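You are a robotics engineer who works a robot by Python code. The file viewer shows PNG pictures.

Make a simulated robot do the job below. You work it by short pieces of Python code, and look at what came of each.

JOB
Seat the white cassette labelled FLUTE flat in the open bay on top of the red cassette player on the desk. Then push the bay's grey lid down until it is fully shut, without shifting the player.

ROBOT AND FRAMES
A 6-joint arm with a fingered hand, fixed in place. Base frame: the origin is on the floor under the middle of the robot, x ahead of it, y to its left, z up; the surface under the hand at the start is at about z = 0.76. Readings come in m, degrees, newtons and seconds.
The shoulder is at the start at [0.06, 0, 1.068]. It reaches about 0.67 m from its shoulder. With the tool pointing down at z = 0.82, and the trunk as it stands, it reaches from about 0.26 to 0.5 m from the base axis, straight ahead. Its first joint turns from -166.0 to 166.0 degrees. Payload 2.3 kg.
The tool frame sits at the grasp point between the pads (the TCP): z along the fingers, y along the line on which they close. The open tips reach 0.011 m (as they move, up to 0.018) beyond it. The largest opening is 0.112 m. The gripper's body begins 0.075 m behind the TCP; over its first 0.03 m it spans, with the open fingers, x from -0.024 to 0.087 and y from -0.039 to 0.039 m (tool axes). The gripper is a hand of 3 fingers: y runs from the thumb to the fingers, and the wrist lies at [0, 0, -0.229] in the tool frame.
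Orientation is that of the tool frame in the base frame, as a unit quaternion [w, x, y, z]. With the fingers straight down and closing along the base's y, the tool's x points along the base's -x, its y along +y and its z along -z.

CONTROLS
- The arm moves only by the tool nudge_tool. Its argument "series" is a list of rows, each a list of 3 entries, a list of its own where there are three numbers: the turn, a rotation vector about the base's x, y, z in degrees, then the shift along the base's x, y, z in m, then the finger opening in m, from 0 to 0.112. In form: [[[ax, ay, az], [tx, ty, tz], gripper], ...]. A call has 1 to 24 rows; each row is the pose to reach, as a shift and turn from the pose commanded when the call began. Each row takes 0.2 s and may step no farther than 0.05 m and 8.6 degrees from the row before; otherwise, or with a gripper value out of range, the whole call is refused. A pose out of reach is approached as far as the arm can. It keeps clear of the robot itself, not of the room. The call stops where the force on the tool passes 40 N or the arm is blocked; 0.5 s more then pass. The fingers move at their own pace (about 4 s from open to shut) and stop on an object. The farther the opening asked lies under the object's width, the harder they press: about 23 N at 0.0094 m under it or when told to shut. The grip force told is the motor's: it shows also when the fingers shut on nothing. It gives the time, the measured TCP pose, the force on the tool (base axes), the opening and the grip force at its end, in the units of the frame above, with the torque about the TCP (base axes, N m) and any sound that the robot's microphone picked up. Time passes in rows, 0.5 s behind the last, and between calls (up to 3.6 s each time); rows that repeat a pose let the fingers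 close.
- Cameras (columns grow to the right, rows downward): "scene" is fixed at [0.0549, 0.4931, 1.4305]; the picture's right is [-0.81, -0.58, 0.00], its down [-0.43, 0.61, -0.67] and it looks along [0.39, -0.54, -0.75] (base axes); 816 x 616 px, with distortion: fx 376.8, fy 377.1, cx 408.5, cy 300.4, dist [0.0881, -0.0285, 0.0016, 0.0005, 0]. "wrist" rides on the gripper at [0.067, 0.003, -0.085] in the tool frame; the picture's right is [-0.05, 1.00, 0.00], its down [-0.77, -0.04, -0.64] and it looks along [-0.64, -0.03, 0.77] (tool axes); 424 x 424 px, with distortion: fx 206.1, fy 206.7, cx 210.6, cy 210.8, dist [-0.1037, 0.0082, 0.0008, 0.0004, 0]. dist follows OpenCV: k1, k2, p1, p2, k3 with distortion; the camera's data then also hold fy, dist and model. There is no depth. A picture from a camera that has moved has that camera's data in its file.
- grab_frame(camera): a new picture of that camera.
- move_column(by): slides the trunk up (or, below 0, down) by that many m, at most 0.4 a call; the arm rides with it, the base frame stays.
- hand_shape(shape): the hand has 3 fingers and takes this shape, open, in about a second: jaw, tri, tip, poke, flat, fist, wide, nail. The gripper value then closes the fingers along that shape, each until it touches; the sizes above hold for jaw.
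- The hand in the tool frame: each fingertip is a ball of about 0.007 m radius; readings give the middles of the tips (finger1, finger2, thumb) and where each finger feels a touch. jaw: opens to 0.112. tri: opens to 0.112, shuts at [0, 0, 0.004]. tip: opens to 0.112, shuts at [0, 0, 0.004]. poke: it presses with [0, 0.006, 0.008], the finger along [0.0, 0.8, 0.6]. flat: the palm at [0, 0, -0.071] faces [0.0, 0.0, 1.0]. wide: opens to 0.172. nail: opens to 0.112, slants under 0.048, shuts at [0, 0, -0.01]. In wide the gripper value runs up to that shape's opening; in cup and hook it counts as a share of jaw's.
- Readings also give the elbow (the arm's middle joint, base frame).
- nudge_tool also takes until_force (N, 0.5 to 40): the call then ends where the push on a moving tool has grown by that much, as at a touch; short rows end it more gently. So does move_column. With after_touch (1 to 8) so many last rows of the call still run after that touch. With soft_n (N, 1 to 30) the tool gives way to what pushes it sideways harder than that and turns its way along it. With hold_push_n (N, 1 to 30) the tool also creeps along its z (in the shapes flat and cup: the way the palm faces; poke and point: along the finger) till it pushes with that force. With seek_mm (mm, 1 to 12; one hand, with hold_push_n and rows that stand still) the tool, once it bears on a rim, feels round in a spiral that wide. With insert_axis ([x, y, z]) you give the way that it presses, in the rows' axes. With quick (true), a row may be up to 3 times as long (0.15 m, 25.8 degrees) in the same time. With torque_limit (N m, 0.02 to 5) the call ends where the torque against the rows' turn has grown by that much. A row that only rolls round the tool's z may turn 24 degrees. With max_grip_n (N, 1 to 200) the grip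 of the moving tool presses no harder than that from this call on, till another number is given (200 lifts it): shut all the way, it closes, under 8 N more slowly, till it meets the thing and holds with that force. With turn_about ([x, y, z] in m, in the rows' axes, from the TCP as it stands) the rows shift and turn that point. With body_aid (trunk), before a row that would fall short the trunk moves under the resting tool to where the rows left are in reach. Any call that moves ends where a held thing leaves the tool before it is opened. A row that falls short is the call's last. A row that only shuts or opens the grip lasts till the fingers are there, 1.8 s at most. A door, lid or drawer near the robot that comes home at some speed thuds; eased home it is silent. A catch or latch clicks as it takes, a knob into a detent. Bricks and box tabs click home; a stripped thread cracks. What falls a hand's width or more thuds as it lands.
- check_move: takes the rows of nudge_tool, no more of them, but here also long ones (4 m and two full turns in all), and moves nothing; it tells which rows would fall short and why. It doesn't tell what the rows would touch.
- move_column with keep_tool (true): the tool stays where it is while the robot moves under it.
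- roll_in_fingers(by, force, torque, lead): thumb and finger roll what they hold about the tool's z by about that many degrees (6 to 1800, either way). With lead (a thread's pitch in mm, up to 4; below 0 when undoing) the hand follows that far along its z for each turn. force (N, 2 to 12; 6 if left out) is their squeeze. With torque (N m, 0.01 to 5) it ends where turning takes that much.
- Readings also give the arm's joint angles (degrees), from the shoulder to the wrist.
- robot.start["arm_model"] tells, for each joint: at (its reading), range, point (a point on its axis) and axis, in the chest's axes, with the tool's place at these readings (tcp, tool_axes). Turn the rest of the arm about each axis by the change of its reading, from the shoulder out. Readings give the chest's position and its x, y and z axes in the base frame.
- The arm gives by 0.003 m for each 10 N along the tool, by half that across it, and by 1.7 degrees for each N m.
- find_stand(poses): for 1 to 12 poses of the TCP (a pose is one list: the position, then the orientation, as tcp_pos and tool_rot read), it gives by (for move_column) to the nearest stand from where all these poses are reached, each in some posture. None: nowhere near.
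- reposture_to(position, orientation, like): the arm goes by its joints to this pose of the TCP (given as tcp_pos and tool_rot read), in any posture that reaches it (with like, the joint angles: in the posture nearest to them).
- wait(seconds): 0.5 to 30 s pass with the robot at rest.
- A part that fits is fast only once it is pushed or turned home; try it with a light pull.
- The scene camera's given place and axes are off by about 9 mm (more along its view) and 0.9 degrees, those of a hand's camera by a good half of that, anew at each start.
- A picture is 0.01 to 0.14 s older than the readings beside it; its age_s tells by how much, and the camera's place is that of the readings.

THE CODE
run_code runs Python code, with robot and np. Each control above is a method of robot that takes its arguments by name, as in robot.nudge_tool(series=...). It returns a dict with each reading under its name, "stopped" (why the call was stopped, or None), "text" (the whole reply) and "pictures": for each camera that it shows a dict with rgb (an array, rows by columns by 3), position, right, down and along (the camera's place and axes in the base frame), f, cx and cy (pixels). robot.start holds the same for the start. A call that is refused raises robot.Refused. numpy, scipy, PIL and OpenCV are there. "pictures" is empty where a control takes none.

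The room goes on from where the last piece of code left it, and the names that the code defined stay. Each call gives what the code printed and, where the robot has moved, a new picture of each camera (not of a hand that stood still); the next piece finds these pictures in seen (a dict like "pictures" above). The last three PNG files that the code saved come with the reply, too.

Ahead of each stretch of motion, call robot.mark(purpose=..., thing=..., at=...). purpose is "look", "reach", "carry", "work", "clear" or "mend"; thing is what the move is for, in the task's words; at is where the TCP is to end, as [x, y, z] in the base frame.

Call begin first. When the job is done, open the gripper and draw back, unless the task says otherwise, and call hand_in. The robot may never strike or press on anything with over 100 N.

Request:
begin()

```text
The code runs in /workdir/runs/start0.
time_s: 0.0
tcp_pos: [0.2782, 0.1321, 1.1458]
tool_rot: [0.0, 0.0, 1.0, -0.001]
force: [-0.6, 0.7, 0.5]
ft_torque: [-0.02, 0.02, 0.01]
width: 0.112
gripper_force: 0.0
shape: jaw
fingertips: [[0.0103, 0.0621, 0.005], [-0.0092, 0.0623, 0.0052], [0.0004, -0.0624, 0.004]]
joint angles: [-30.7, 7.4, 0.0, 67.5, -49.0, 133.0, -108.4]
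elbow: [0.1126, 0.0292, 1.2903]
trunk travel left (down, up): [-0.423, 0.167]
chest position: [-0.0011, 0.0017, 1.0678]
chest axes: [[1.0, 0.0, 0.0007], [0.0, 1.0, -0.0015], [-0.0007, 0.0015, 1.0]]
at 0 s; pictures: scene, wrist
```

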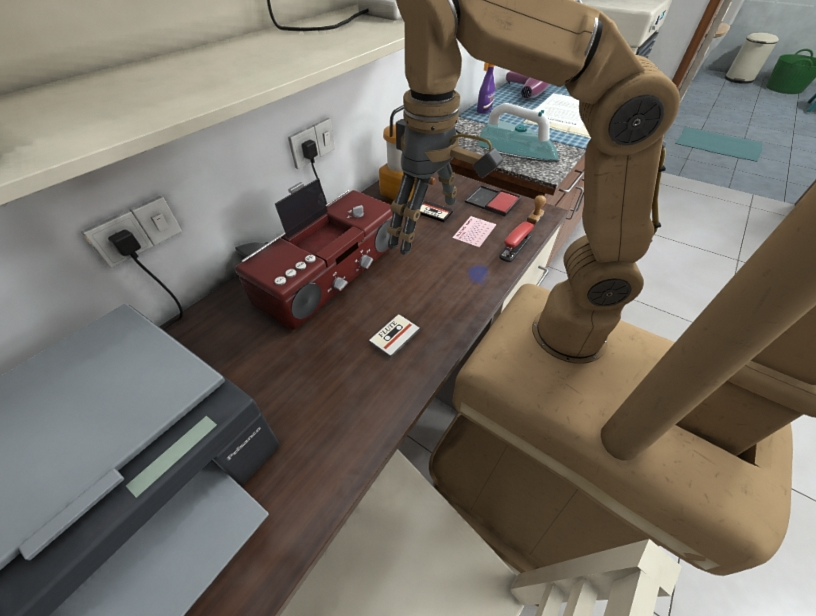

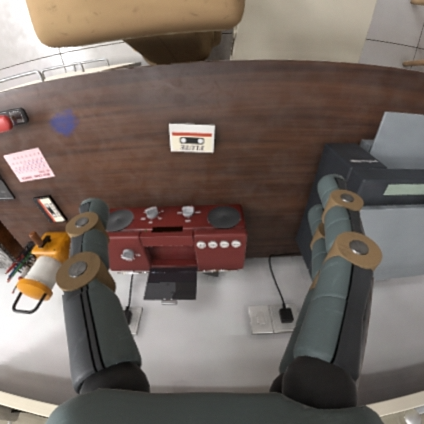

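```python
import cv2, json
from PIL import Image
st=robot.start
for k,v in st.items():
    if k not in('pictures','text'): print(k,v)
for c,p in st['pictures'].items():
    print(c,{k:v for k,v in p.items() if k!='rgb'})
def crop(p,box,s,name):
    im=Image.fromarray(p['rgb'] if isinstance(p,dict) else p).crop(box)
    im=im.resize((int(im.width*s),int(im.height*s)),Image.BICUBIC); im.save(name)
P0=st['pictures']
crop(P0['scene'],(220,160,440,370),5,'a.png')
crop(P0['wrist'],(90,100,270,320),5,'b.png')
```

```text
stopped None
time_s 0.0
tcp_pos [0.2782, 0.1321, 1.1458]
tool_rot [0.0, 0.0, 1.0, -0.001]
force [-0.6, 0.7, 0.5]
ft_torque [-0.02, 0.02, 0.01]
width 0.112
gripper_force 0.0
shape jaw
fingertips [[0.0103, 0.0621, 0.005], [-0.0092, 0.0623, 0.0052], [0.0004, -0.0624, 0.004]]
joint angles [-30.7, 7.4, 0.0, 67.5, -49.0, 133.0, -108.4]
elbow [0.1126, 0.0292, 1.2903]
trunk travel left (down, up) [-0.423, 0.167]
chest position [-0.0011, 0.0017, 1.0678]
chest axes [[1.0, 0.0, 0.0007], [0.0, 1.0, -0.0015], [-0.0007, 0.0015, 1.0]]
arm_model {'at': [-30.65, 7.36, 0.0, 67.45, -49.0, 133.04, -108.37], 'range': [[-164.0, 164.0], [-84.0, 118.0], [0.0, 0.0], [2.0, 147.0], [-164.0, 164.0], [-164.0, 164.0], [-172.0, 172.0]], 'point': [[0.0607, -0.0014, -0.1412], [0.0608, -0.0016, 0.0001], [0.0684, 0.0028, 0.0681], [0.1117, 0.0282, 0.2231], [0.1611, 0.0573, 0.2698], [0.2804, 0.128, 0.3074], [0.2803, 0.1281, 0.2374]], 'axis': [[-0.0007, 0.0015, -1.0], [-0.5098, 0.8603, 0.0017], [0.0, 0.0, 0.0], [-0.5098, 0.8603, 0.0017], [0.8304, 0.4917, 0.2621], [0.2725, 0.8229, -0.4986], [-0.0007, 0.0021, -1.0]], 'slides': [False, False, False, False, False, False, False], 'tcp': [0.2802, 0.1284, 0.0787], 'tool_axes': [[-1.0, 0.0, 0.0007], [0.0, 1.0, 0.0021], [-0.0007, 0.0021, -1.0]]}
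scene {'position': array([0.0549, 0.4931, 1.4305]), 'right': array([-0.815 , -0.5795,  0.    ]), 'down': array([-0.4317,  0.6072, -0.667 ]), 'along': array([ 0.3865, -0.5436, -0.7451]), 'f': 376.8, 'cx': 408.5, 'cy': 300.4, 'fy': 377.1, 'dist': array([ 0.0881, -0.0285,  0.0016,  0.0005,  0.    ]), 'model': 'radial', 'age_s': 0.122}
wrist {'position': array([0.2101, 0.1349, 1.2314]), 'right': array([ 4.620e-02,  9.989e-01, -7.000e-04]), 'down': array([ 0.7704, -0.0351,  0.6365]), 'along': array([ 0.6359, -0.03  , -0.7712]), 'f': 206.1, 'cx': 210.6, 'cy': 210.8, 'fy': 206.7, 'dist': array([-0.1037,  0.0082,  0.0008,  0.0004,  0.    ]), 'model': 'radial', 'age_s': 0.112}
at 0 s; pictures: a.png, b.png
```

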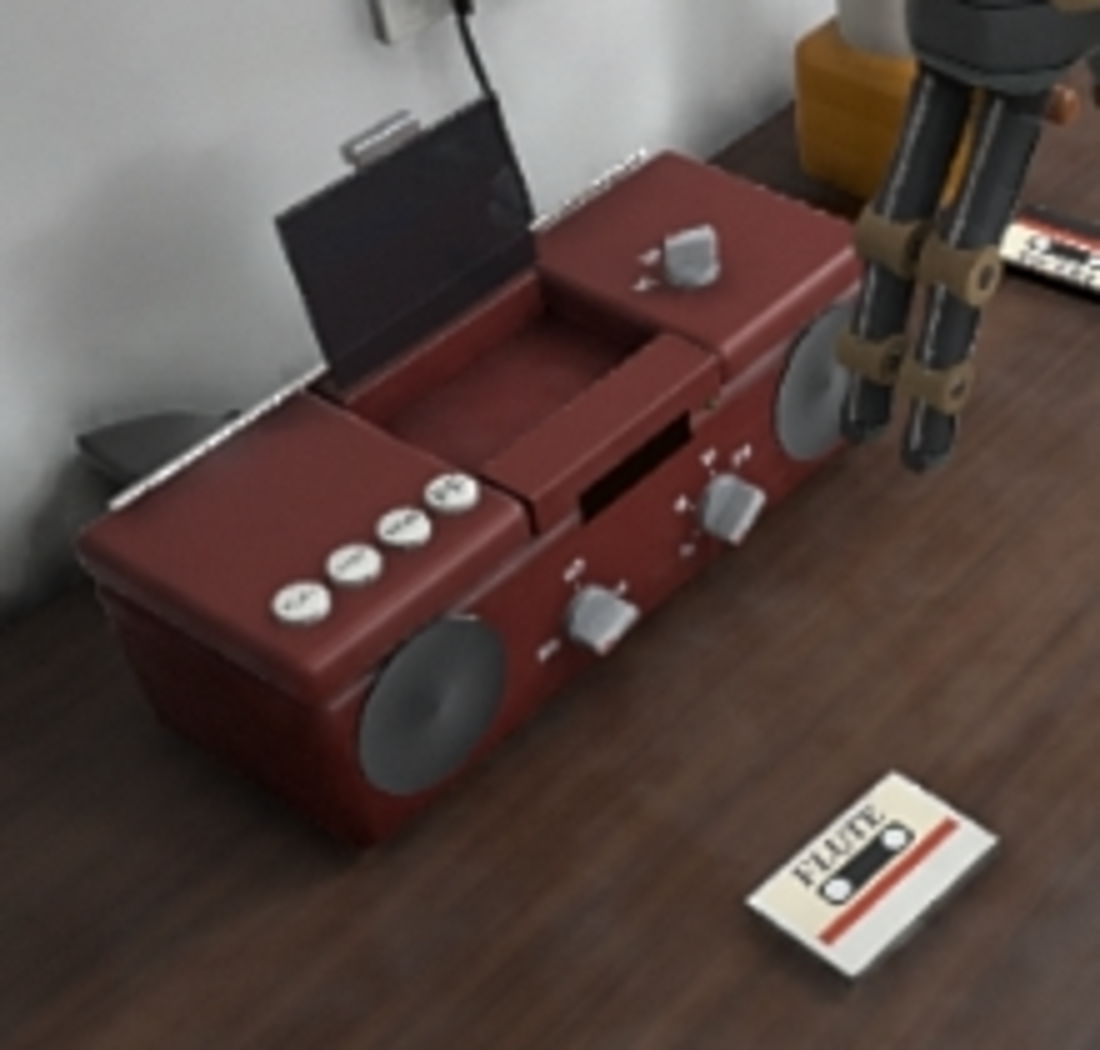

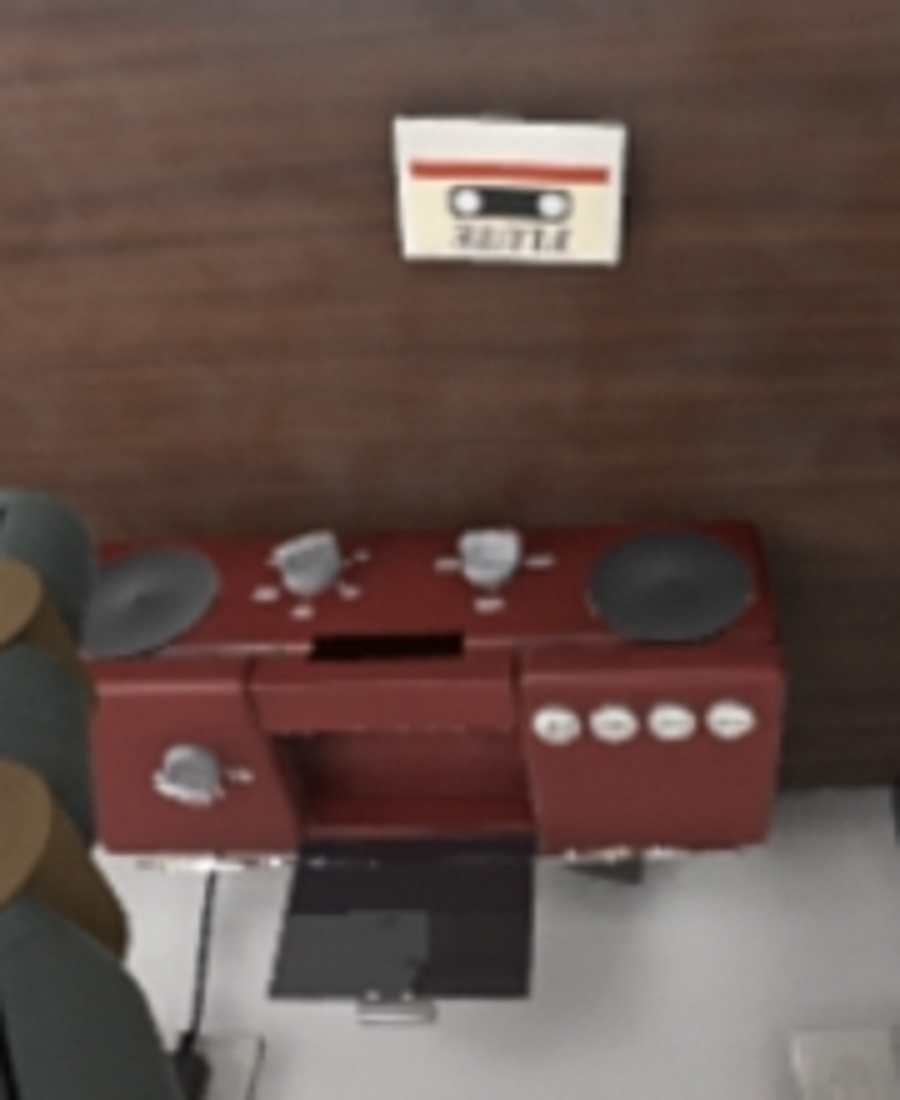

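```python
from scipy.spatial.transform import Rotation as Rot
def K(p): return np.array([[p['f'],0,p['cx']],[0,p['fy'],p['cy']],[0,0,1.]])
def RM(p):
    M=np.array([p['right'],p['down'],p['along']]).T
    u,s,vt=np.linalg.svd(M); return u@vt
def ray(p,uv):
    n=cv2.undistortPointsIter(np.array([[uv]],float),K(p),np.array(p['dist']),None,None,(3,100,1e-10))[0,0]
    d=RM(p)@np.array([n[0],n[1],1]); return np.array(p['position']),d/np.linalg.norm(d)
def onz(p,uv,z):
    o,d=ray(p,uv); return o+d*(z-o[2])/d[2]
def proj(p,X):
    X=np.atleast_2d(np.array(X,float)); c=(X-p['position'])@RM(p)
    return cv2.projectPoints(c,np.zeros(3),np.zeros(3),K(p),np.array(p['dist']))[0][:,0]
def tri(*obs):
    A=np.zeros((3,3));b=np.zeros(3);rs=[]
    for p,uv in obs:
        o,d=ray(p,uv);M=np.eye(3)-np.outer(d,d);A+=M;b+=M@o;rs.append((o,M))
    X=np.linalg.solve(A,b); return X,[round(float(np.linalg.norm(M@(X-o))),4) for o,M in rs]
np.set_printoptions(precision=4,suppress=True)
S=P0['scene'];W=P0['wrist']
sa=lambda x,y:(220+x/5-.5,160+y/5-.5)
wb=lambda x,y:(90+x/5-.5,100+y/5-.5)
pts={'cas far-left':(sa(746,903),wb(619,265)),'cas far-right':(sa(893,770),wb(404,260)),'cas near-right':(sa(999,840),wb(394,117)),'cas near-left':(sa(852,978),wb(627,125)),
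'lid top L':(sa(275,217),wb(530,997)),'lid top R':(sa(494,94),wb(271,996)),
'btn1':(sa(302,602),wb(731,720)),'btn4':(sa(452,491),wb(556,724)),
'front bar near L':(sa(533,505),wb(512,680)),'front bar near R':(sa(716,357),wb(252,685)),
'front bar far L':(sa(482,468),wb(512,728)),'front bar far R':(sa(665,333),wb(268,732)),
'floor far R':(sa(548,312),wb(315,800)),'lid base L':(sa(335,392),wb(533,838)),'lid base R':(sa(538,262),wb(302,840)),
'tab':(sa(380,135),wb(397,1015))}
for k,(a,b) in pts.items():
    print(k,*tri((S,a),(W,b)))
for k in list(pts)[:4]:
    print(k,onz(S,pts[k][0],.772),onz(W,pts[k][1],.772))
fr=[robot.grab_frame(camera='scene') for i in range(8)]
print(fr[0].keys(), fr[0]['text'])
Sav=np.mean([f['pictures']['scene']['rgb'] for f in fr],0)
g=(255*(Sav/255)**0.6).astype(np.uint8)
crop(g,(265,170,385,280),9,'a.png')
crop(g,(360,305,430,365),14,'c.png')
fr=[robot.grab_frame(camera='wrist') for i in range(8)]
Wav=np.mean([f['pictures']['wrist']['rgb'] for f in fr],0)
g=(255*(Wav/255)**0.6).astype(np.uint8)
crop(g,(125,215,215,315),10,'b.png')
```

```text
cas far-left [0.428  0.1308 0.7256] [0.0034, 0.0034]
cas far-right [0.4293 0.0148 0.7052] [0.0022, 0.0022]
cas near-right [0.3556 0.0233 0.7098] [0.0012, 0.0012]
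cas near-left [0.3582 0.1378 0.7305] [0.0003, 0.0003]
lid top L [0.71   0.0768 0.963 ] [0.0122, 0.0122]
lid top R [ 0.7097 -0.0584  0.9606] [0.0143, 0.0143]
btn1 [0.6164 0.1832 0.8627] [0.0092, 0.0092]
btn4 [0.6233 0.0904 0.8554] [0.0095, 0.0095]
front bar near L [0.5968 0.0687 0.8459] [0.0105, 0.0105]
front bar near R [ 0.6134 -0.0813  0.8291] [0.0101, 0.0101]
front bar far L [0.6305 0.0658 0.8497] [0.0106, 0.0106]
front bar far R [ 0.643  -0.0768  0.8363] [0.0117, 0.0117]
floor far R [ 0.7184 -0.0678  0.825 ] [0.0137, 0.0137]
lid base L [0.7194 0.0707 0.8578] [0.0117, 0.0117]
lid base R [ 0.7193 -0.0693  0.855 ] [0.0133, 0.0133]
tab [0.714  0.0087 0.9693] [0.0135, 0.0135]
cas far-left [0.3999 0.1548 0.772 ] [0.4113 0.1316 0.772 ]
cas far-right [0.3926 0.0589 0.772 ] [0.4035 0.0303 0.772 ]
cas near-right [0.3307 0.0641 0.772 ] [0.3372 0.0364 0.772 ]
cas near-left [0.3399 0.1588 0.772 ] [0.3462 0.1376 0.772 ]
dict_keys(['stopped', 'text', 'taken', 'pictures']) taken
at 0 s; pictures: a.png, c.png, b.png
```

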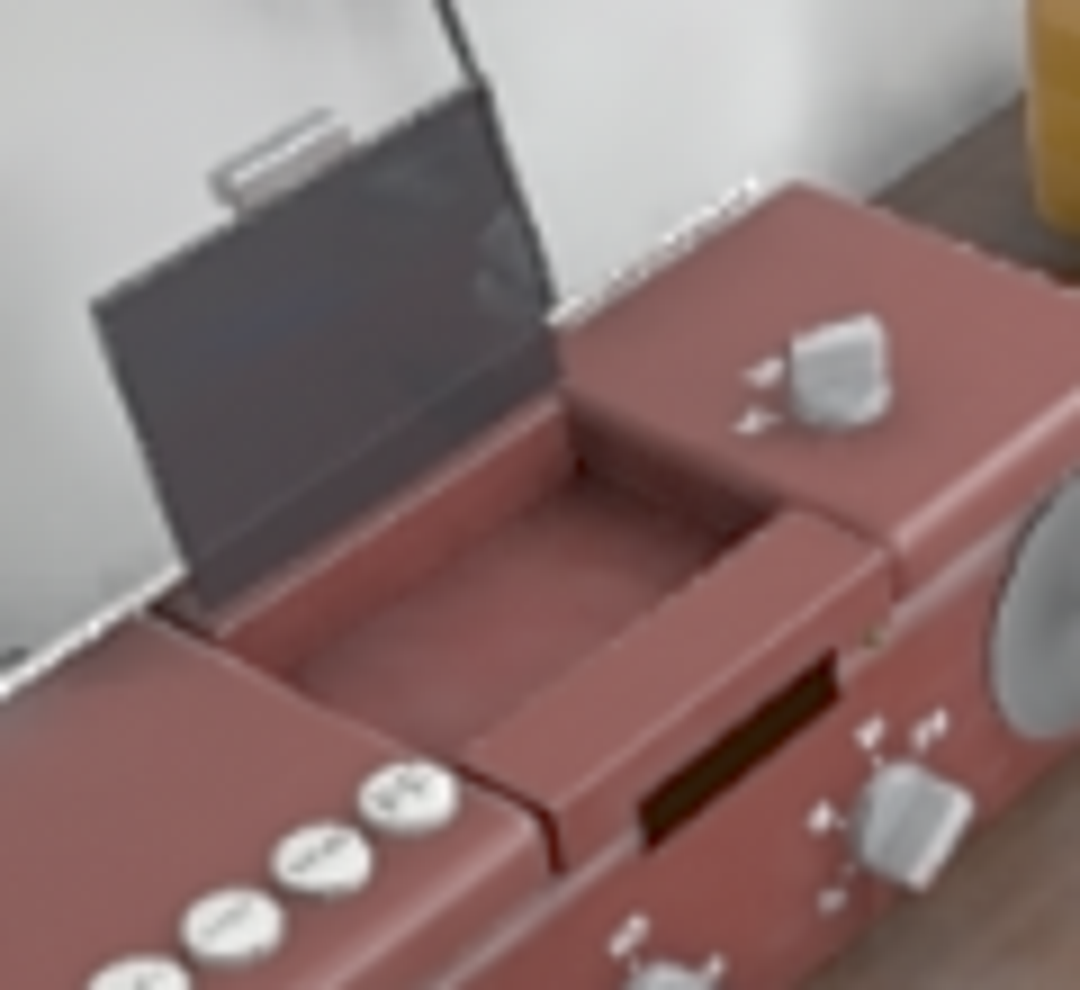

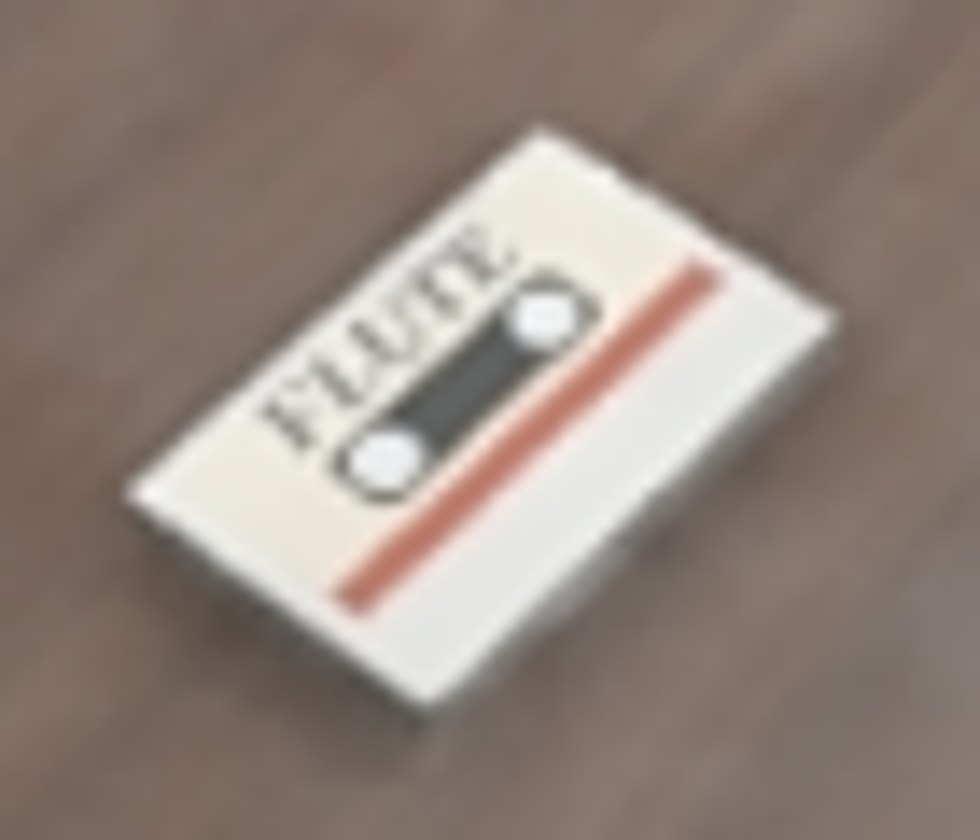

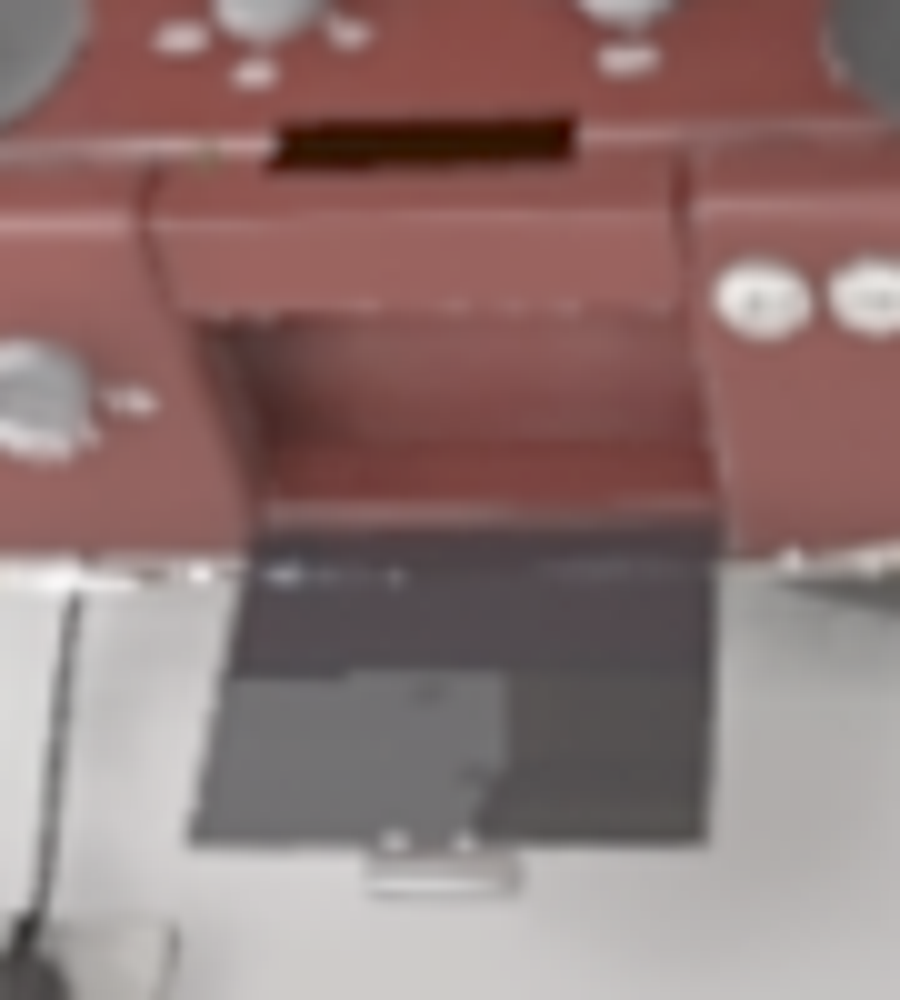

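```python
def toolR(r):
    q=r['tool_rot']; return Rot.from_quat([q[1],q[2],q[3],q[0]]).as_matrix()
def tips(r): return np.array(r['tcp_pos'])+np.array(r['fingertips'])@toolR(r).T
def show(p,box,s,name,pts3=None,img=None,gam=0.7,lines=None,grid=None):
    a=p['rgb'] if img is None else img
    a=(255*(np.asarray(a,float)/255)**gam).astype(np.uint8)
    im=np.array(Image.fromarray(a).crop(box).resize((int((box[2]-box[0])*s),int((box[3]-box[1])*s)),Image.BICUBIC))
    f=lambda u:(int(round((u[0]+.5-box[0])*s)),int(round((u[1]+.5-box[1])*s)))
    if pts3 is not None:
        for u in proj(p,pts3): cv2.circle(im,f(u),3,(0,255,0),-1)
    if lines is not None:
        for L in lines:
            L=np.array(L); 
            for a_,b_ in zip(L[:-1],L[1:]):
                us=proj(p,np.linspace(a_,b_,12))
                for u,v in zip(us[:-1],us[1:]): cv2.line(im,f(u),f(v),(0,255,0),1,cv2.LINE_AA)
    Image.fromarray(im).save(name)
print(tips(st),proj(S,tips(st)),proj(W,tips(st)))
show(S,(380,160,560,290),6,'a.png',tips(st),Sav)
show(W,(0,90,130,260),6,'b.png',tips(st),Wav)
show(W,(290,100,424,280),6,'c.png',tips(st),Wav)
```

```text
[[0.2679 0.1942 1.1407]
 [0.2874 0.1944 1.1405]
 [0.2778 0.0697 1.1419]] [[408.1924 234.6808]
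 [395.286  229.1267]
 [454.0579 185.364 ]] [[327.8191 181.83  ]
 [318.065  210.1348]
 [102.0481 206.4397]]
at 0 s; pictures: a.png, b.png, c.png
```

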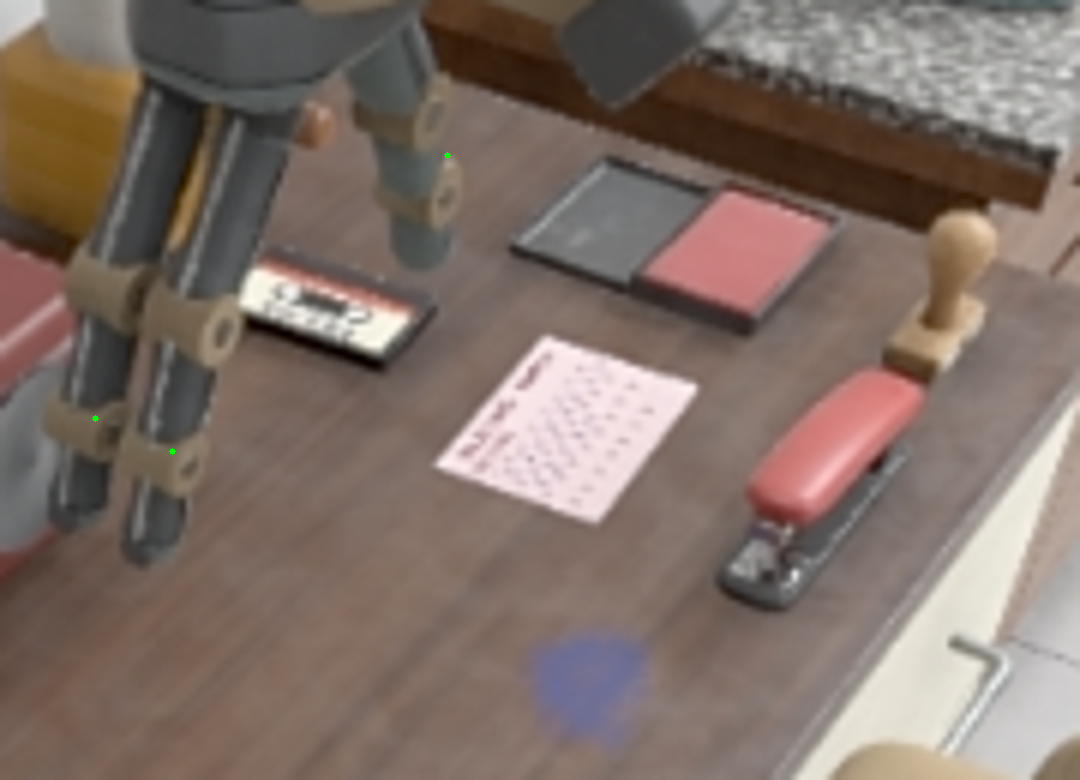

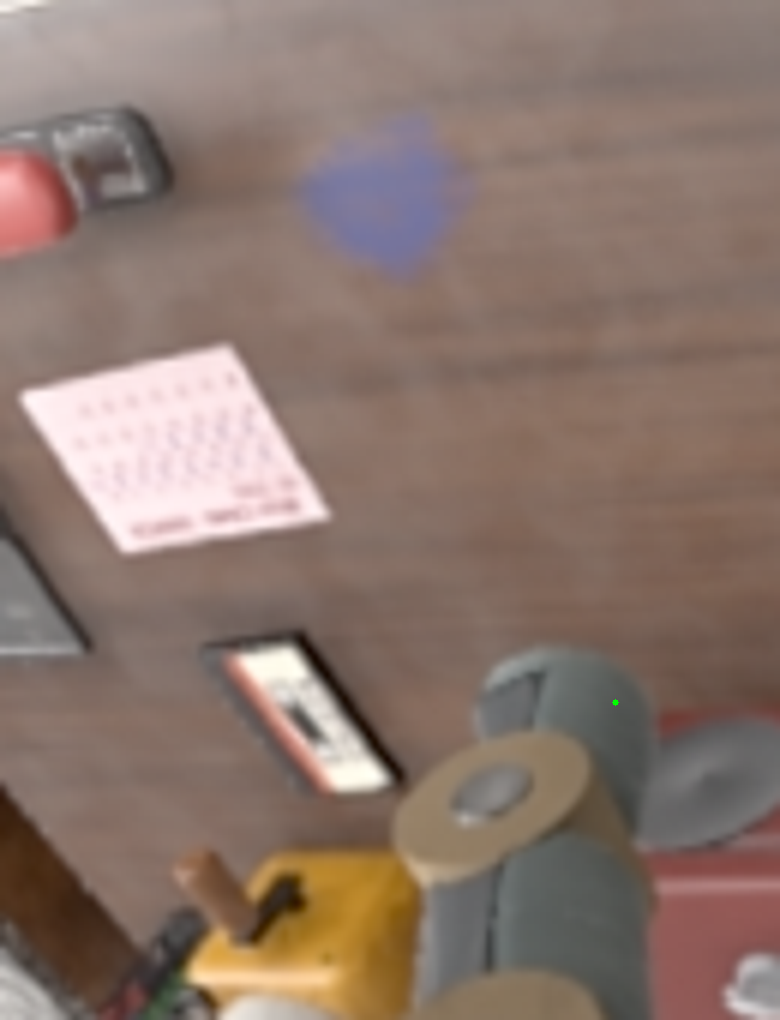

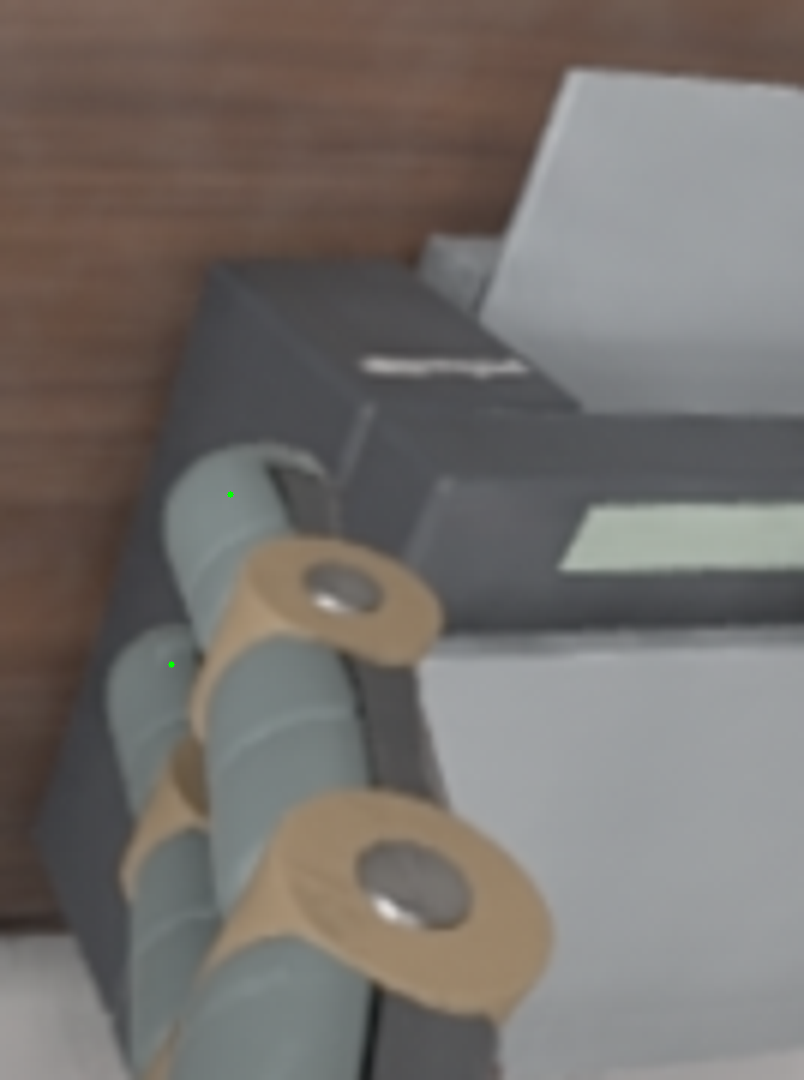

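```python
from scipy.optimize import least_squares
def cp(box,s): return lambda x,y:(box[0]+x/s-.5,box[1]+y/s-.5)
s6=cp((380,160),6); w6=cp((0,90),6); w6c=cp((290,100),6); s9=cp((265,170),9); s14=cp((360,305),14); w10=cp((125,215),10)
views={'S':(S,'s'),'W0':(W,'w')}
obs={
'cFL':{'S':s14(122,493),'W0':wb(619,265)},'cFR':{'S':s14(540,122),'W0':wb(404,260)},'cNR':{'S':s14(843,320),'W0':wb(394,117)},'cNL':{'S':s14(428,712),'W0':wb(627,125)},
'hubL':{'S':s14(386,460),'W0':wb(552,204)},'hubR':{'S':s14(545,316),'W0':wb(467,202)},
'lidTL':{'S':s9(90,302),'W0':w10(708,846)},'lidTR':{'S':s9(488,82),'W0':w10(188,846)},
'btn1':{'S':sa(302,602),'W0':wb(731,720)},'btn4':{'S':s9(408,795),'W0':w10(763,300)},
'dispTL':{'S':s9(640,808),'W0':w10(577,162)},'dispTR':{'S':s9(836,648),'W0':w10(268,170)},
'dispBL':{'S':s9(648,853),'W0':w10(577,118)},'dispBR':{'S':s9(840,690),'W0':w10(278,124)},
'barNL':{'S':s9(556,812),'W0':w10(672,208)},'barNR':{'S':s9(884,547),'W0':w10(155,222)},
'barFL':{'S':s9(462,752),'W0':w10(680,310)},'barFR':{'S':s9(792,505),'W0':w10(185,318)},
'floorFR':{'S':s9(580,468),'W0':w10(280,447)},'backR':{'S':s9(562,398),'W0':w10(266,512)},'backL':{'S':s9(218,636),'W0':w10(715,503)},
'p1':{'S':s6(433,464),'W0':w6(331,518)},'p2':{'S':s6(548,335),'W0':w6(124,554)},'p3':{'S':s6(699,385),'W0':w6(20,396)},'p4':{'S':s6(596,524),'W0':w6(230,344)},
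'blot':{'S':s6(592,686),'W0':w6(390,197)},
'prn':{'S':(267.5,514.5),'W0':w6c(568,69)},
}
known=[('S',tips(st)[0],s6(152,534)),('S',tips(st)[1],s6(78,500)),('S',tips(st)[2],s6(421,240)),
('W0',tips(st)[0],w6c(248,520)),('W0',tips(st)[1],w6c(182,693)),('W0',tips(st)[2],w6(565,725))]
def corr(p,c):
    q=dict(p);M=RM(p);M2=M@Rot.from_rotvec(c[3:]).as_matrix()
    q['position']=np.array(p['position'])+M@c[:3];q['right'],q['down'],q['along']=M2.T;return q
def BA(extra=None,deskz=(0.76,0.005),verbose=True):
    names=list(obs)
    X0=[tri(*[(views[v][0],u) for v,u in obs[n].items()])[0] for n in names]
    wv=[v for v in views if views[v][1]=='w']
    def unpack(x):
        cams={}
        for v,(p,t) in views.items():
            cams[v]=corr(p,x[:6] if t=='s' else x[6:12]+x[12+6*wv.index(v):18+6*wv.index(v)])
        return cams,dict(zip(names,x[12+6*len(wv):].reshape(-1,3)))
    def res(x):
        cams,X=unpack(x); r=[x[:6]/np.r_[.007,.007,.012,[np.radians(.9)]*3],x[6:12]/np.r_[.004,.004,.006,[np.radians(.5)]*3]]
        r.append((x[12:12+6*len(wv)].reshape(-1,6)/np.r_[[.0005]*3,[np.radians(.1)]*3]).ravel())
        for v in views:
            ns=[n for n in names if v in obs[n]]
            if ns: r.append((proj(cams[v],[X[n] for n in ns])-np.array([obs[n][v] for n in ns])).ravel()/0.6)
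        for v,Xk,u in known: r.append((proj(cams[v],Xk)[0]-u)/(1.0 if v=='S' else 2.))
        zs=np.array([X[n][2] for n in('p1','p2','p3','p4','blot')])
        r.append((zs-zs.mean())/.0007); r.append([(zs.mean()-deskz[0])/deskz[1]])
        zc=np.array([X[n][2] for n in('cFL','cFR','cNR','cNL','hubL','hubR')]); r.append((zc-zc.mean())/.0005); r.append([(zc.mean()-zs.mean()-.011)/.003])
        for g in (('lidTL','lidTR'),('btn1','btn4'),('barNL','barNR','barFL','barFR','backL','backR'),('dispTL','dispTR'),('dispBL','dispBR')):
            z=np.array([X[n][2] for n in g]); r.append((z-z.mean())/.0007)
        if extra: r.append(extra(X))
        return np.concatenate(r)
    s=least_squares(res,np.r_[np.zeros(12+6*len(wv)),np.ravel(X0)],loss='soft_l1',f_scale=1.5,x_scale=0.01)
    cams,X=unpack(s.x)
    if verbose:
        print('cost',s.cost,'scene',s.x[:3],np.degrees(s.x[3:6]),'wrist',s.x[6:9],np.degrees(s.x[9:12]))
        for n in names: print(n,X[n],[round(float(np.linalg.norm(proj(cams[v],X[n])[0]-u)),1) for v,u in obs[n].items()])
        print([ (proj(cams[v],Xk)[0]-u).round(1) for v,Xk,u in known])
    return s.x[:6],s.x[6:12],cams,X
cs,cw,cams,X=BA()
d=lambda a,b:round(float(np.linalg.norm(X[a]-X[b])),4)
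print(d('cFL','cFR'),d('cNL','cNR'),d('cFL','cNL'),d('cFR','cNR'),'bay',d('barFL','barFR'),d('backL','backR'),d('barFL','backL'),d('barFR','backR'))
```

```text
cost 6.299191910854425 scene [ 0.0014 -0.0085 -0.0123] [ 0.7423  0.3506 -0.0612] wrist [ 0.0015 -0.0026  0.0055] [-0.1086  0.1114 -0.0869]
cFL [0.4114 0.1339 0.7717] [0.1, 0.1]
cFR [0.4036 0.0337 0.7717] [0.2, 0.2]
cNR [0.3382 0.0394 0.7717] [0.1, 0.1]
cNL [0.347  0.1393 0.7717] [0.1, 0.1]
hubL [0.381  0.1048 0.7717] [0.1, 0.1]
hubR [0.3779 0.0666 0.7717] [0.1, 0.0]
lidTL [0.698  0.0769 0.9786] [0.0, 0.1]
lidTR [ 0.6949 -0.0541  0.9786] [0.4, 0.5]
btn1 [0.5995 0.1813 0.8864] [0.0, 0.0]
btn4 [0.5996 0.095  0.8864] [0.1, 0.1]
dispTL [0.5667 0.0512 0.8686] [0.2, 0.2]
dispTR [ 0.5674 -0.0266  0.8686] [0.1, 0.1]
dispBL [0.569  0.0491 0.8506] [0.2, 0.2]
dispBR [ 0.5699 -0.0288  0.8506] [0.4, 0.4]
barNL [0.5692 0.0755 0.8831] [0.1, 0.1]
barNR [ 0.5709 -0.053   0.8831] [0.5, 0.5]
barFL [0.6045 0.0732 0.8832] [0.3, 0.4]
barFR [ 0.6048 -0.0541  0.8831] [0.0, 0.1]
floorFR [ 0.6857 -0.0525  0.8621] [0.1, 0.1]
backR [ 0.6889 -0.0533  0.8831] [0.2, 0.2]
backL [0.6877 0.0756 0.883 ] [0.3, 0.3]
p1 [ 0.4544 -0.3009  0.7607] [0.3, 0.3]
p2 [ 0.4626 -0.4262  0.7607] [0.3, 0.2]
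p3 [ 0.3787 -0.4316  0.7607] [0.1, 0.1]
p4 [ 0.3688 -0.3062  0.7607] [0.3, 0.2]
blot [ 0.3183 -0.2051  0.7608] [0.4, 0.3]
prn [0.3084 0.4838 0.8117] [0.2, 0.3]
[array([-0. , -0.3]), array([-0.2, -0.1]), array([-0.1,  0. ]), array([-0.2, -0.8]), array([ 0.2, -0.4]), array([0.1, 0.2])]
0.1006 0.1003 0.0647 0.0657 bay 0.1272 0.1289 0.0832 0.0841
at 0 s; pictures: none, as the robot has not moved
```

```python
Sc=cams['S'];Wc=cams['W0']
R0=toolR(st);p0=np.array(st['tcp_pos'])
for n,a,b in (('f1 dist',s6(183,465),w6c(342,588)),('f1 mid',s6(222,328),w6c(413,885)),('th dist',s6(447,188),w6(492,795))):
    Xk,e=tri((Sc,a),(Wc,b)); print(n,(Xk-p0)@R0,e)
show(S,(0,0,420,340),2.6,'a.png',None,Sav)
show(W,(0,230,424,424),2.6,'b.png',None,Wav,gam=1.5)
show(S,(380,60,540,260),5,'c.png',None,Sav)
def quat(R):
    q=Rot.from_matrix(R).as_quat(); return [float(q[3]),float(q[0]),float(q[1]),float(q[2])]
Rd=np.diag([-1.,1,-1])
def ori(tilt,yaw=0,flip=0,roll=0):
    return (Rot.from_euler('z',yaw,degrees=True)*Rot.from_euler('x',roll,degrees=True)*Rot.from_euler('y',-tilt,degrees=True)).as_matrix()@Rd@Rot.from_euler('z',flip,degrees=True).as_matrix()
for flip in (0,180):
  for t in (30,35,38,40,42,45,50):
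    r=robot.find_stand(poses=[[0.642,0.01,0.875]+quat(ori(t,0,flip))]); 
    r2=robot.find_stand(poses=[[0.372,0.087,0.773]+quat(ori(t,-4.7,flip))])
    print(flip,t,r['text'],'|',r2['text'])
```

```text
f1 dist [ 0.0159  0.0589 -0.013 ] [0.0001, 0.0001]
f1 mid [ 0.0174  0.0481 -0.0404] [0.0, 0.0]
th dist [ 0.0103 -0.0546 -0.0168] [0.0004, 0.0004]
0 30 by: None | by: 0.0
0 35 by: None | by: 0.0
0 38 by: None | by: 0.0
0 40 by: None | by: 0.0
0 42 by: None | by: 0.0
0 45 by: 0.0 | by: 0.0
0 50 by: 0.0 | by: -0.3
180 30 by: None | by: 0.0
180 35 by: None | by: 0.0
180 38 by: None | by: 0.0
180 40 by: None | by: 0.0
180 42 by: None | by: 0.0
180 45 by: 0.0 | by: 0.0
180 50 by: 0.0 | by: -0.3
at 0 s; pictures: scene, wrist, a.png, b.png, c.png
```

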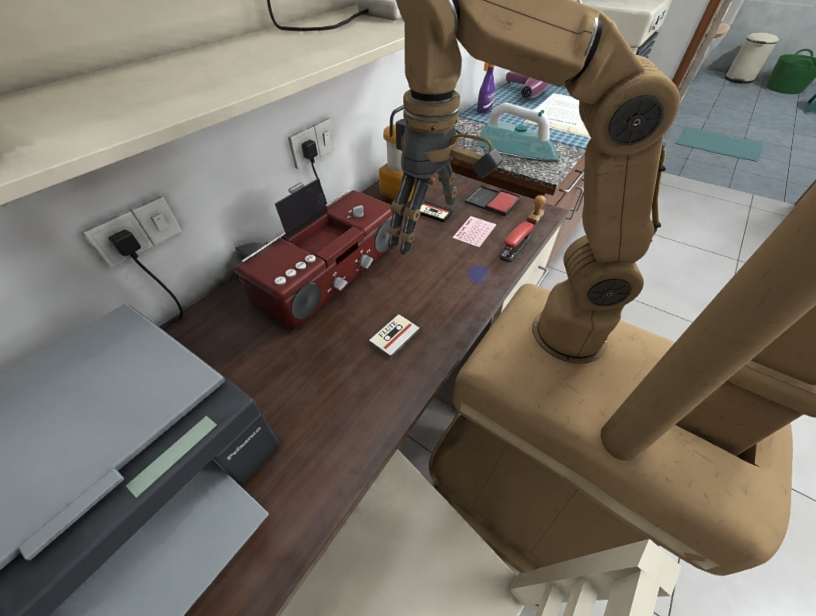

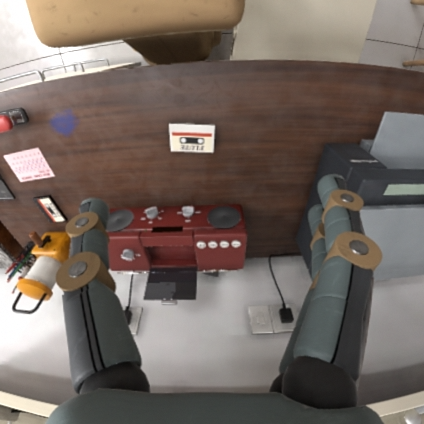

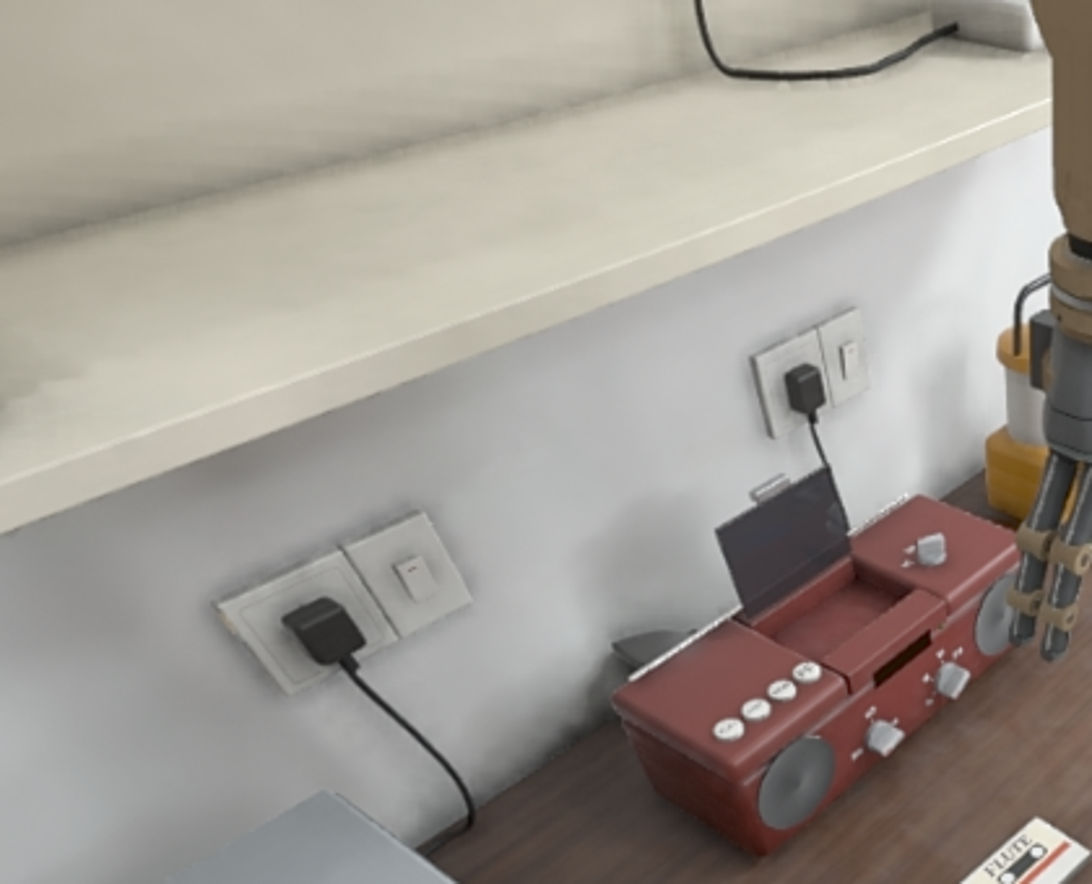

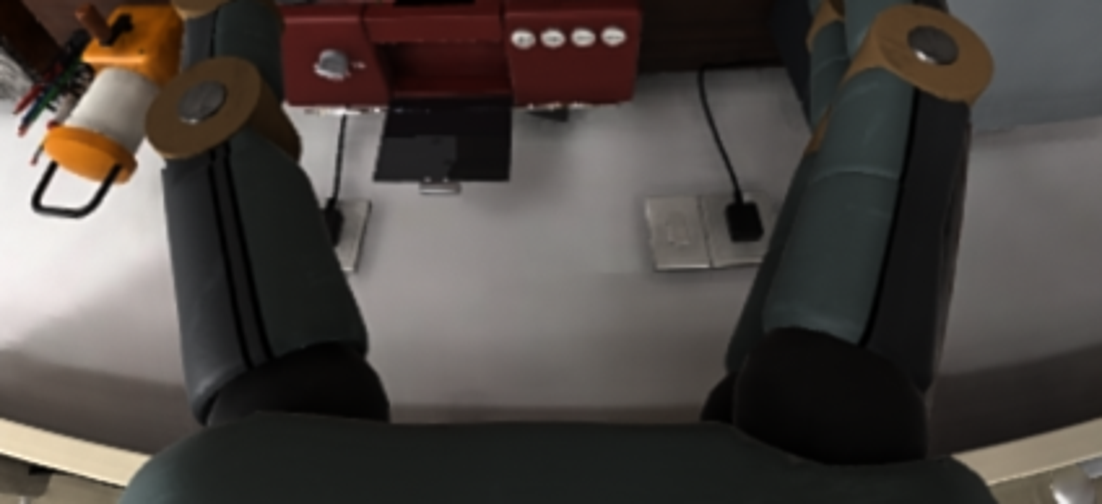

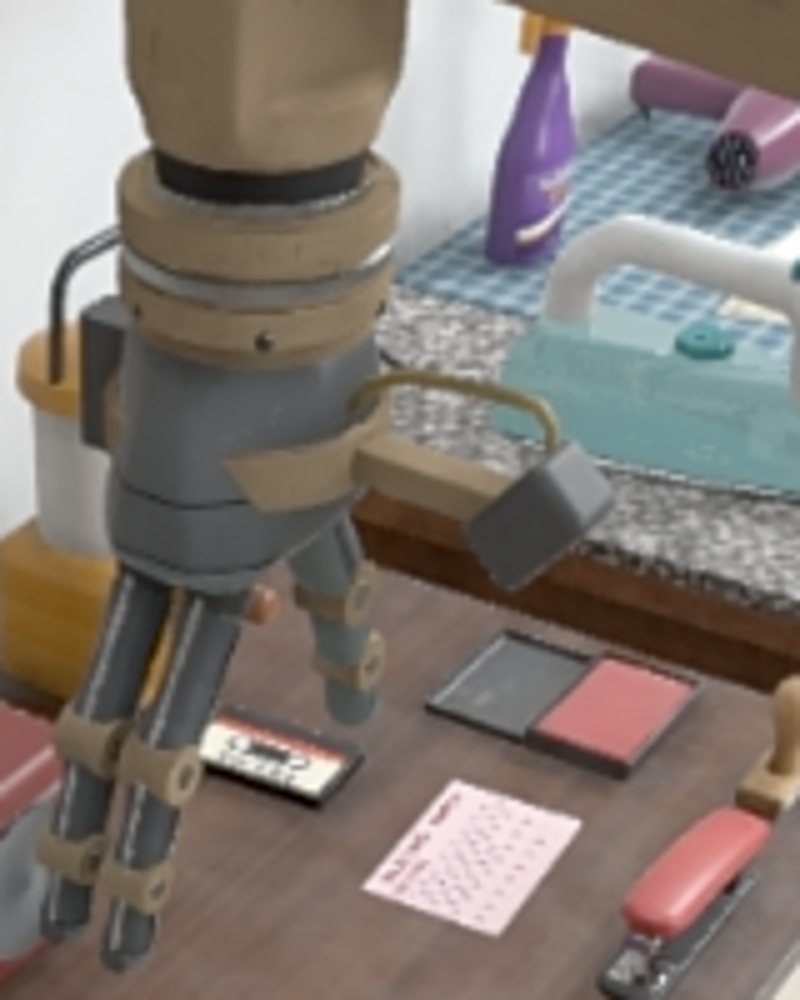

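```python
a26=cp((0,0),2.6);b26=cp((0,230),2.6)
def lineY(o1,d1,o2,d2):
    A=np.array([[d1[0],-d2[0]],[d1[2],-d2[2]]]);t=np.linalg.solve(A,(o2-o1)[[0,2]]);return (o1+t[0]*d1)
for su in (a26(0,537),a26(600,308),a26(1050,126)):
    print('shelf low edge',lineY(*ray(Sc,su),*ray(Wc,b26(0,419))),lineY(*ray(Sc,su),*ray(Wc,b26(1100,419))))
print('socket',tri((Sc,a26(421,513)),(Wc,b26(655,269))),tri((Sc,a26(472,601)),(Wc,b26(645,198))), onz(Sc,a26(520,783),.7607))
am=st['arm_model'];AT=np.array(am['at']);PT=np.array(am['point']);AX=np.array(am['axis']);RG=np.array(am['range'])
CH=np.array(st['chest axes']).T
def fk(q,chest=np.array(st['chest position'])):
    p=np.array(am['tcp']);R=np.array(am['tool_axes']).T
    for i in range(6,-1,-1):
        if i==2: continue
        M=Rot.from_rotvec(AX[i]/np.linalg.norm(AX[i])*np.radians(q[i]-AT[i])).as_matrix()
        p=PT[i]+M@(p-PT[i]);R=M@R
    return chest+CH@p,CH@R
J=[0,1,3,4,5,6]
def ik(p,R,q0,chest=np.array(st['chest position'])):
    def f(x):
        q=np.zeros(7);q[J]=x;pp,RR=fk(q,chest)
        return np.r_[(pp-p)*1000,Rot.from_matrix(RR@R.T).as_rotvec()*200,(x-np.array(q0)[J])*1e-3]
    s=least_squares(f,np.clip(np.array(q0)[J],RG[J,0]+.01,RG[J,1]-.01),bounds=(RG[J,0],RG[J,1]))
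    q=np.zeros(7);q[J]=s.x;return q,round(float(np.linalg.norm(s.fun[:6])),1)
print(fk(AT))
for flip in (0,180,-180):
    q=AT.copy();print('flip',flip)
    for t in np.linspace(0,1,21):
        q,e=ik(p0+(np.array([0.372,0.087,0.773])-p0)*t,ori(45*t,-4.7*t,flip*t),q)
        if round(t*20)%4==0: print(round(t,2),q.round(0),e)
    for t in np.linspace(0,1,21):
        q,e=ik(np.array([0.372,0.087,0.9])*(1-t)+np.array([0.642,0.01,0.9])*t,ori(45,-4.7*(1-t),flip),q)
        if round(t*20)%5==0: print(' carry',round(t,2),q.round(0),e)
```

```text
shelf low edge [0.5745 0.4517 1.2165] [0.5749 0.4517 1.2163]
shelf low edge [0.5765 0.1827 1.2165] [0.577  0.1824 1.2163]
shelf low edge [ 0.5749 -0.23    1.2165] [ 0.5754 -0.2306  1.2163]
socket (array([0.839 , 0.2247, 1.0141]), [0.0003, 0.0003]) (array([0.8384, 0.2237, 0.9324]), [0.0007, 0.0007]) [0.8213 0.2697 0.7607]
(array([0.279 , 0.1302, 1.1465]), array([[-1.    , -0.    ,  0.    ],
       [ 0.    ,  1.    ,  0.0006],
       [ 0.    ,  0.0006, -1.    ]]))
flip 0
0.0 [ -31.    7.    0.   68.  -49.  133. -108.] 0.0
0.2 [-32.  -2.   0. 100. -31.  88. -82.] 0.0
0.4 [-32.  -2.   0. 123. -28.  52. -61.] 0.0
0.6 [-33.   9.   0. 139. -64.  21.  -5.] 0.0
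0.8 [ -33.   33.    0.  144. -151.   39.   77.] 0.0
1.0 [ -36.   62.    0.  134. -164.   67.   83.] 6.1
 carry 0.0 [ -34.   24.    0.  147. -146.   44.   69.] 1.3
 carry 0.25 [ -20.   29.    0.  133. -154.   34.   67.] 0.0
 carry 0.5 [ -11.   37.    0.  114. -153.   21.   63.] 0.0
 carry 0.75 [  -5.   48.    0.   90. -121.    6.   33.] 0.0
 carry 1.0 [ -1.  65.   0.  53.  -8.  19. -91.] 0.0
flip 180
0.0 [ -31.    7.    0.   68.  -49.  133. -108.] 0.0
0.2 [-32.  -2.   0. 100. -31.  88. -46.] 0.0
0.4 [-32.  -2.   0. 123. -28.  52.  11.] 0.0
0.6 [-33.   9.   0. 139. -64.  21. 103.] 0.0
0.8 [-33.  29.   0. 131. -97.  24. 172.] 39.0
1.0 [-23.  48.   0. 110. -66.  16. 172.] 101.4
 carry 0.0 [-25.  15.   0. 131. -68.  19. 172.] 59.3
 carry 0.25 [-16.  26.   0. 118. -74.  14. 172.] 44.6
 carry 0.5 [-10.  37.   0. 104. -77.   9. 172.] 26.8
 carry 0.75 [ -5.  49.   0.  87. -80.   5. 172.] 5.3
 carry 1.0 [-1. 65.  0. 53. -8. 19. 89.] 0.0
flip -180
0.0 [ -31.    7.    0.   68.  -49.  133. -108.] 0.0
0.2 [ -32.   -2.    0.  100.  -31.   88. -118.] 0.0
0.4 [ -32.   -2.    0.  123.  -28.   52. -133.] 0.0
0.6 [ -33.    9.    0.  139.  -64.   21. -113.] 0.0
0.8 [ -33.   33.    0.  144. -151.   39.  -67.] 0.0
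1.0 [ -36.   62.    0.  134. -164.   67.  -97.] 6.2
 carry 0.0 [ -34.   24.    0.  147. -146.   44. -111.] 1.4
 carry 0.25 [ -20.   29.    0.  133. -154.   34. -113.] 0.0
 carry 0.5 [ -11.   37.    0.  114. -153.   21. -117.] 0.0
 carry 0.75 [  -5.   48.    0.   90. -121.    6. -147.] 0.0
 carry 1.0 [  -1.   61.    0.   69.  -97.    0. -172.] 21.8
at 0 s; pictures: none, as the robot has not moved
```

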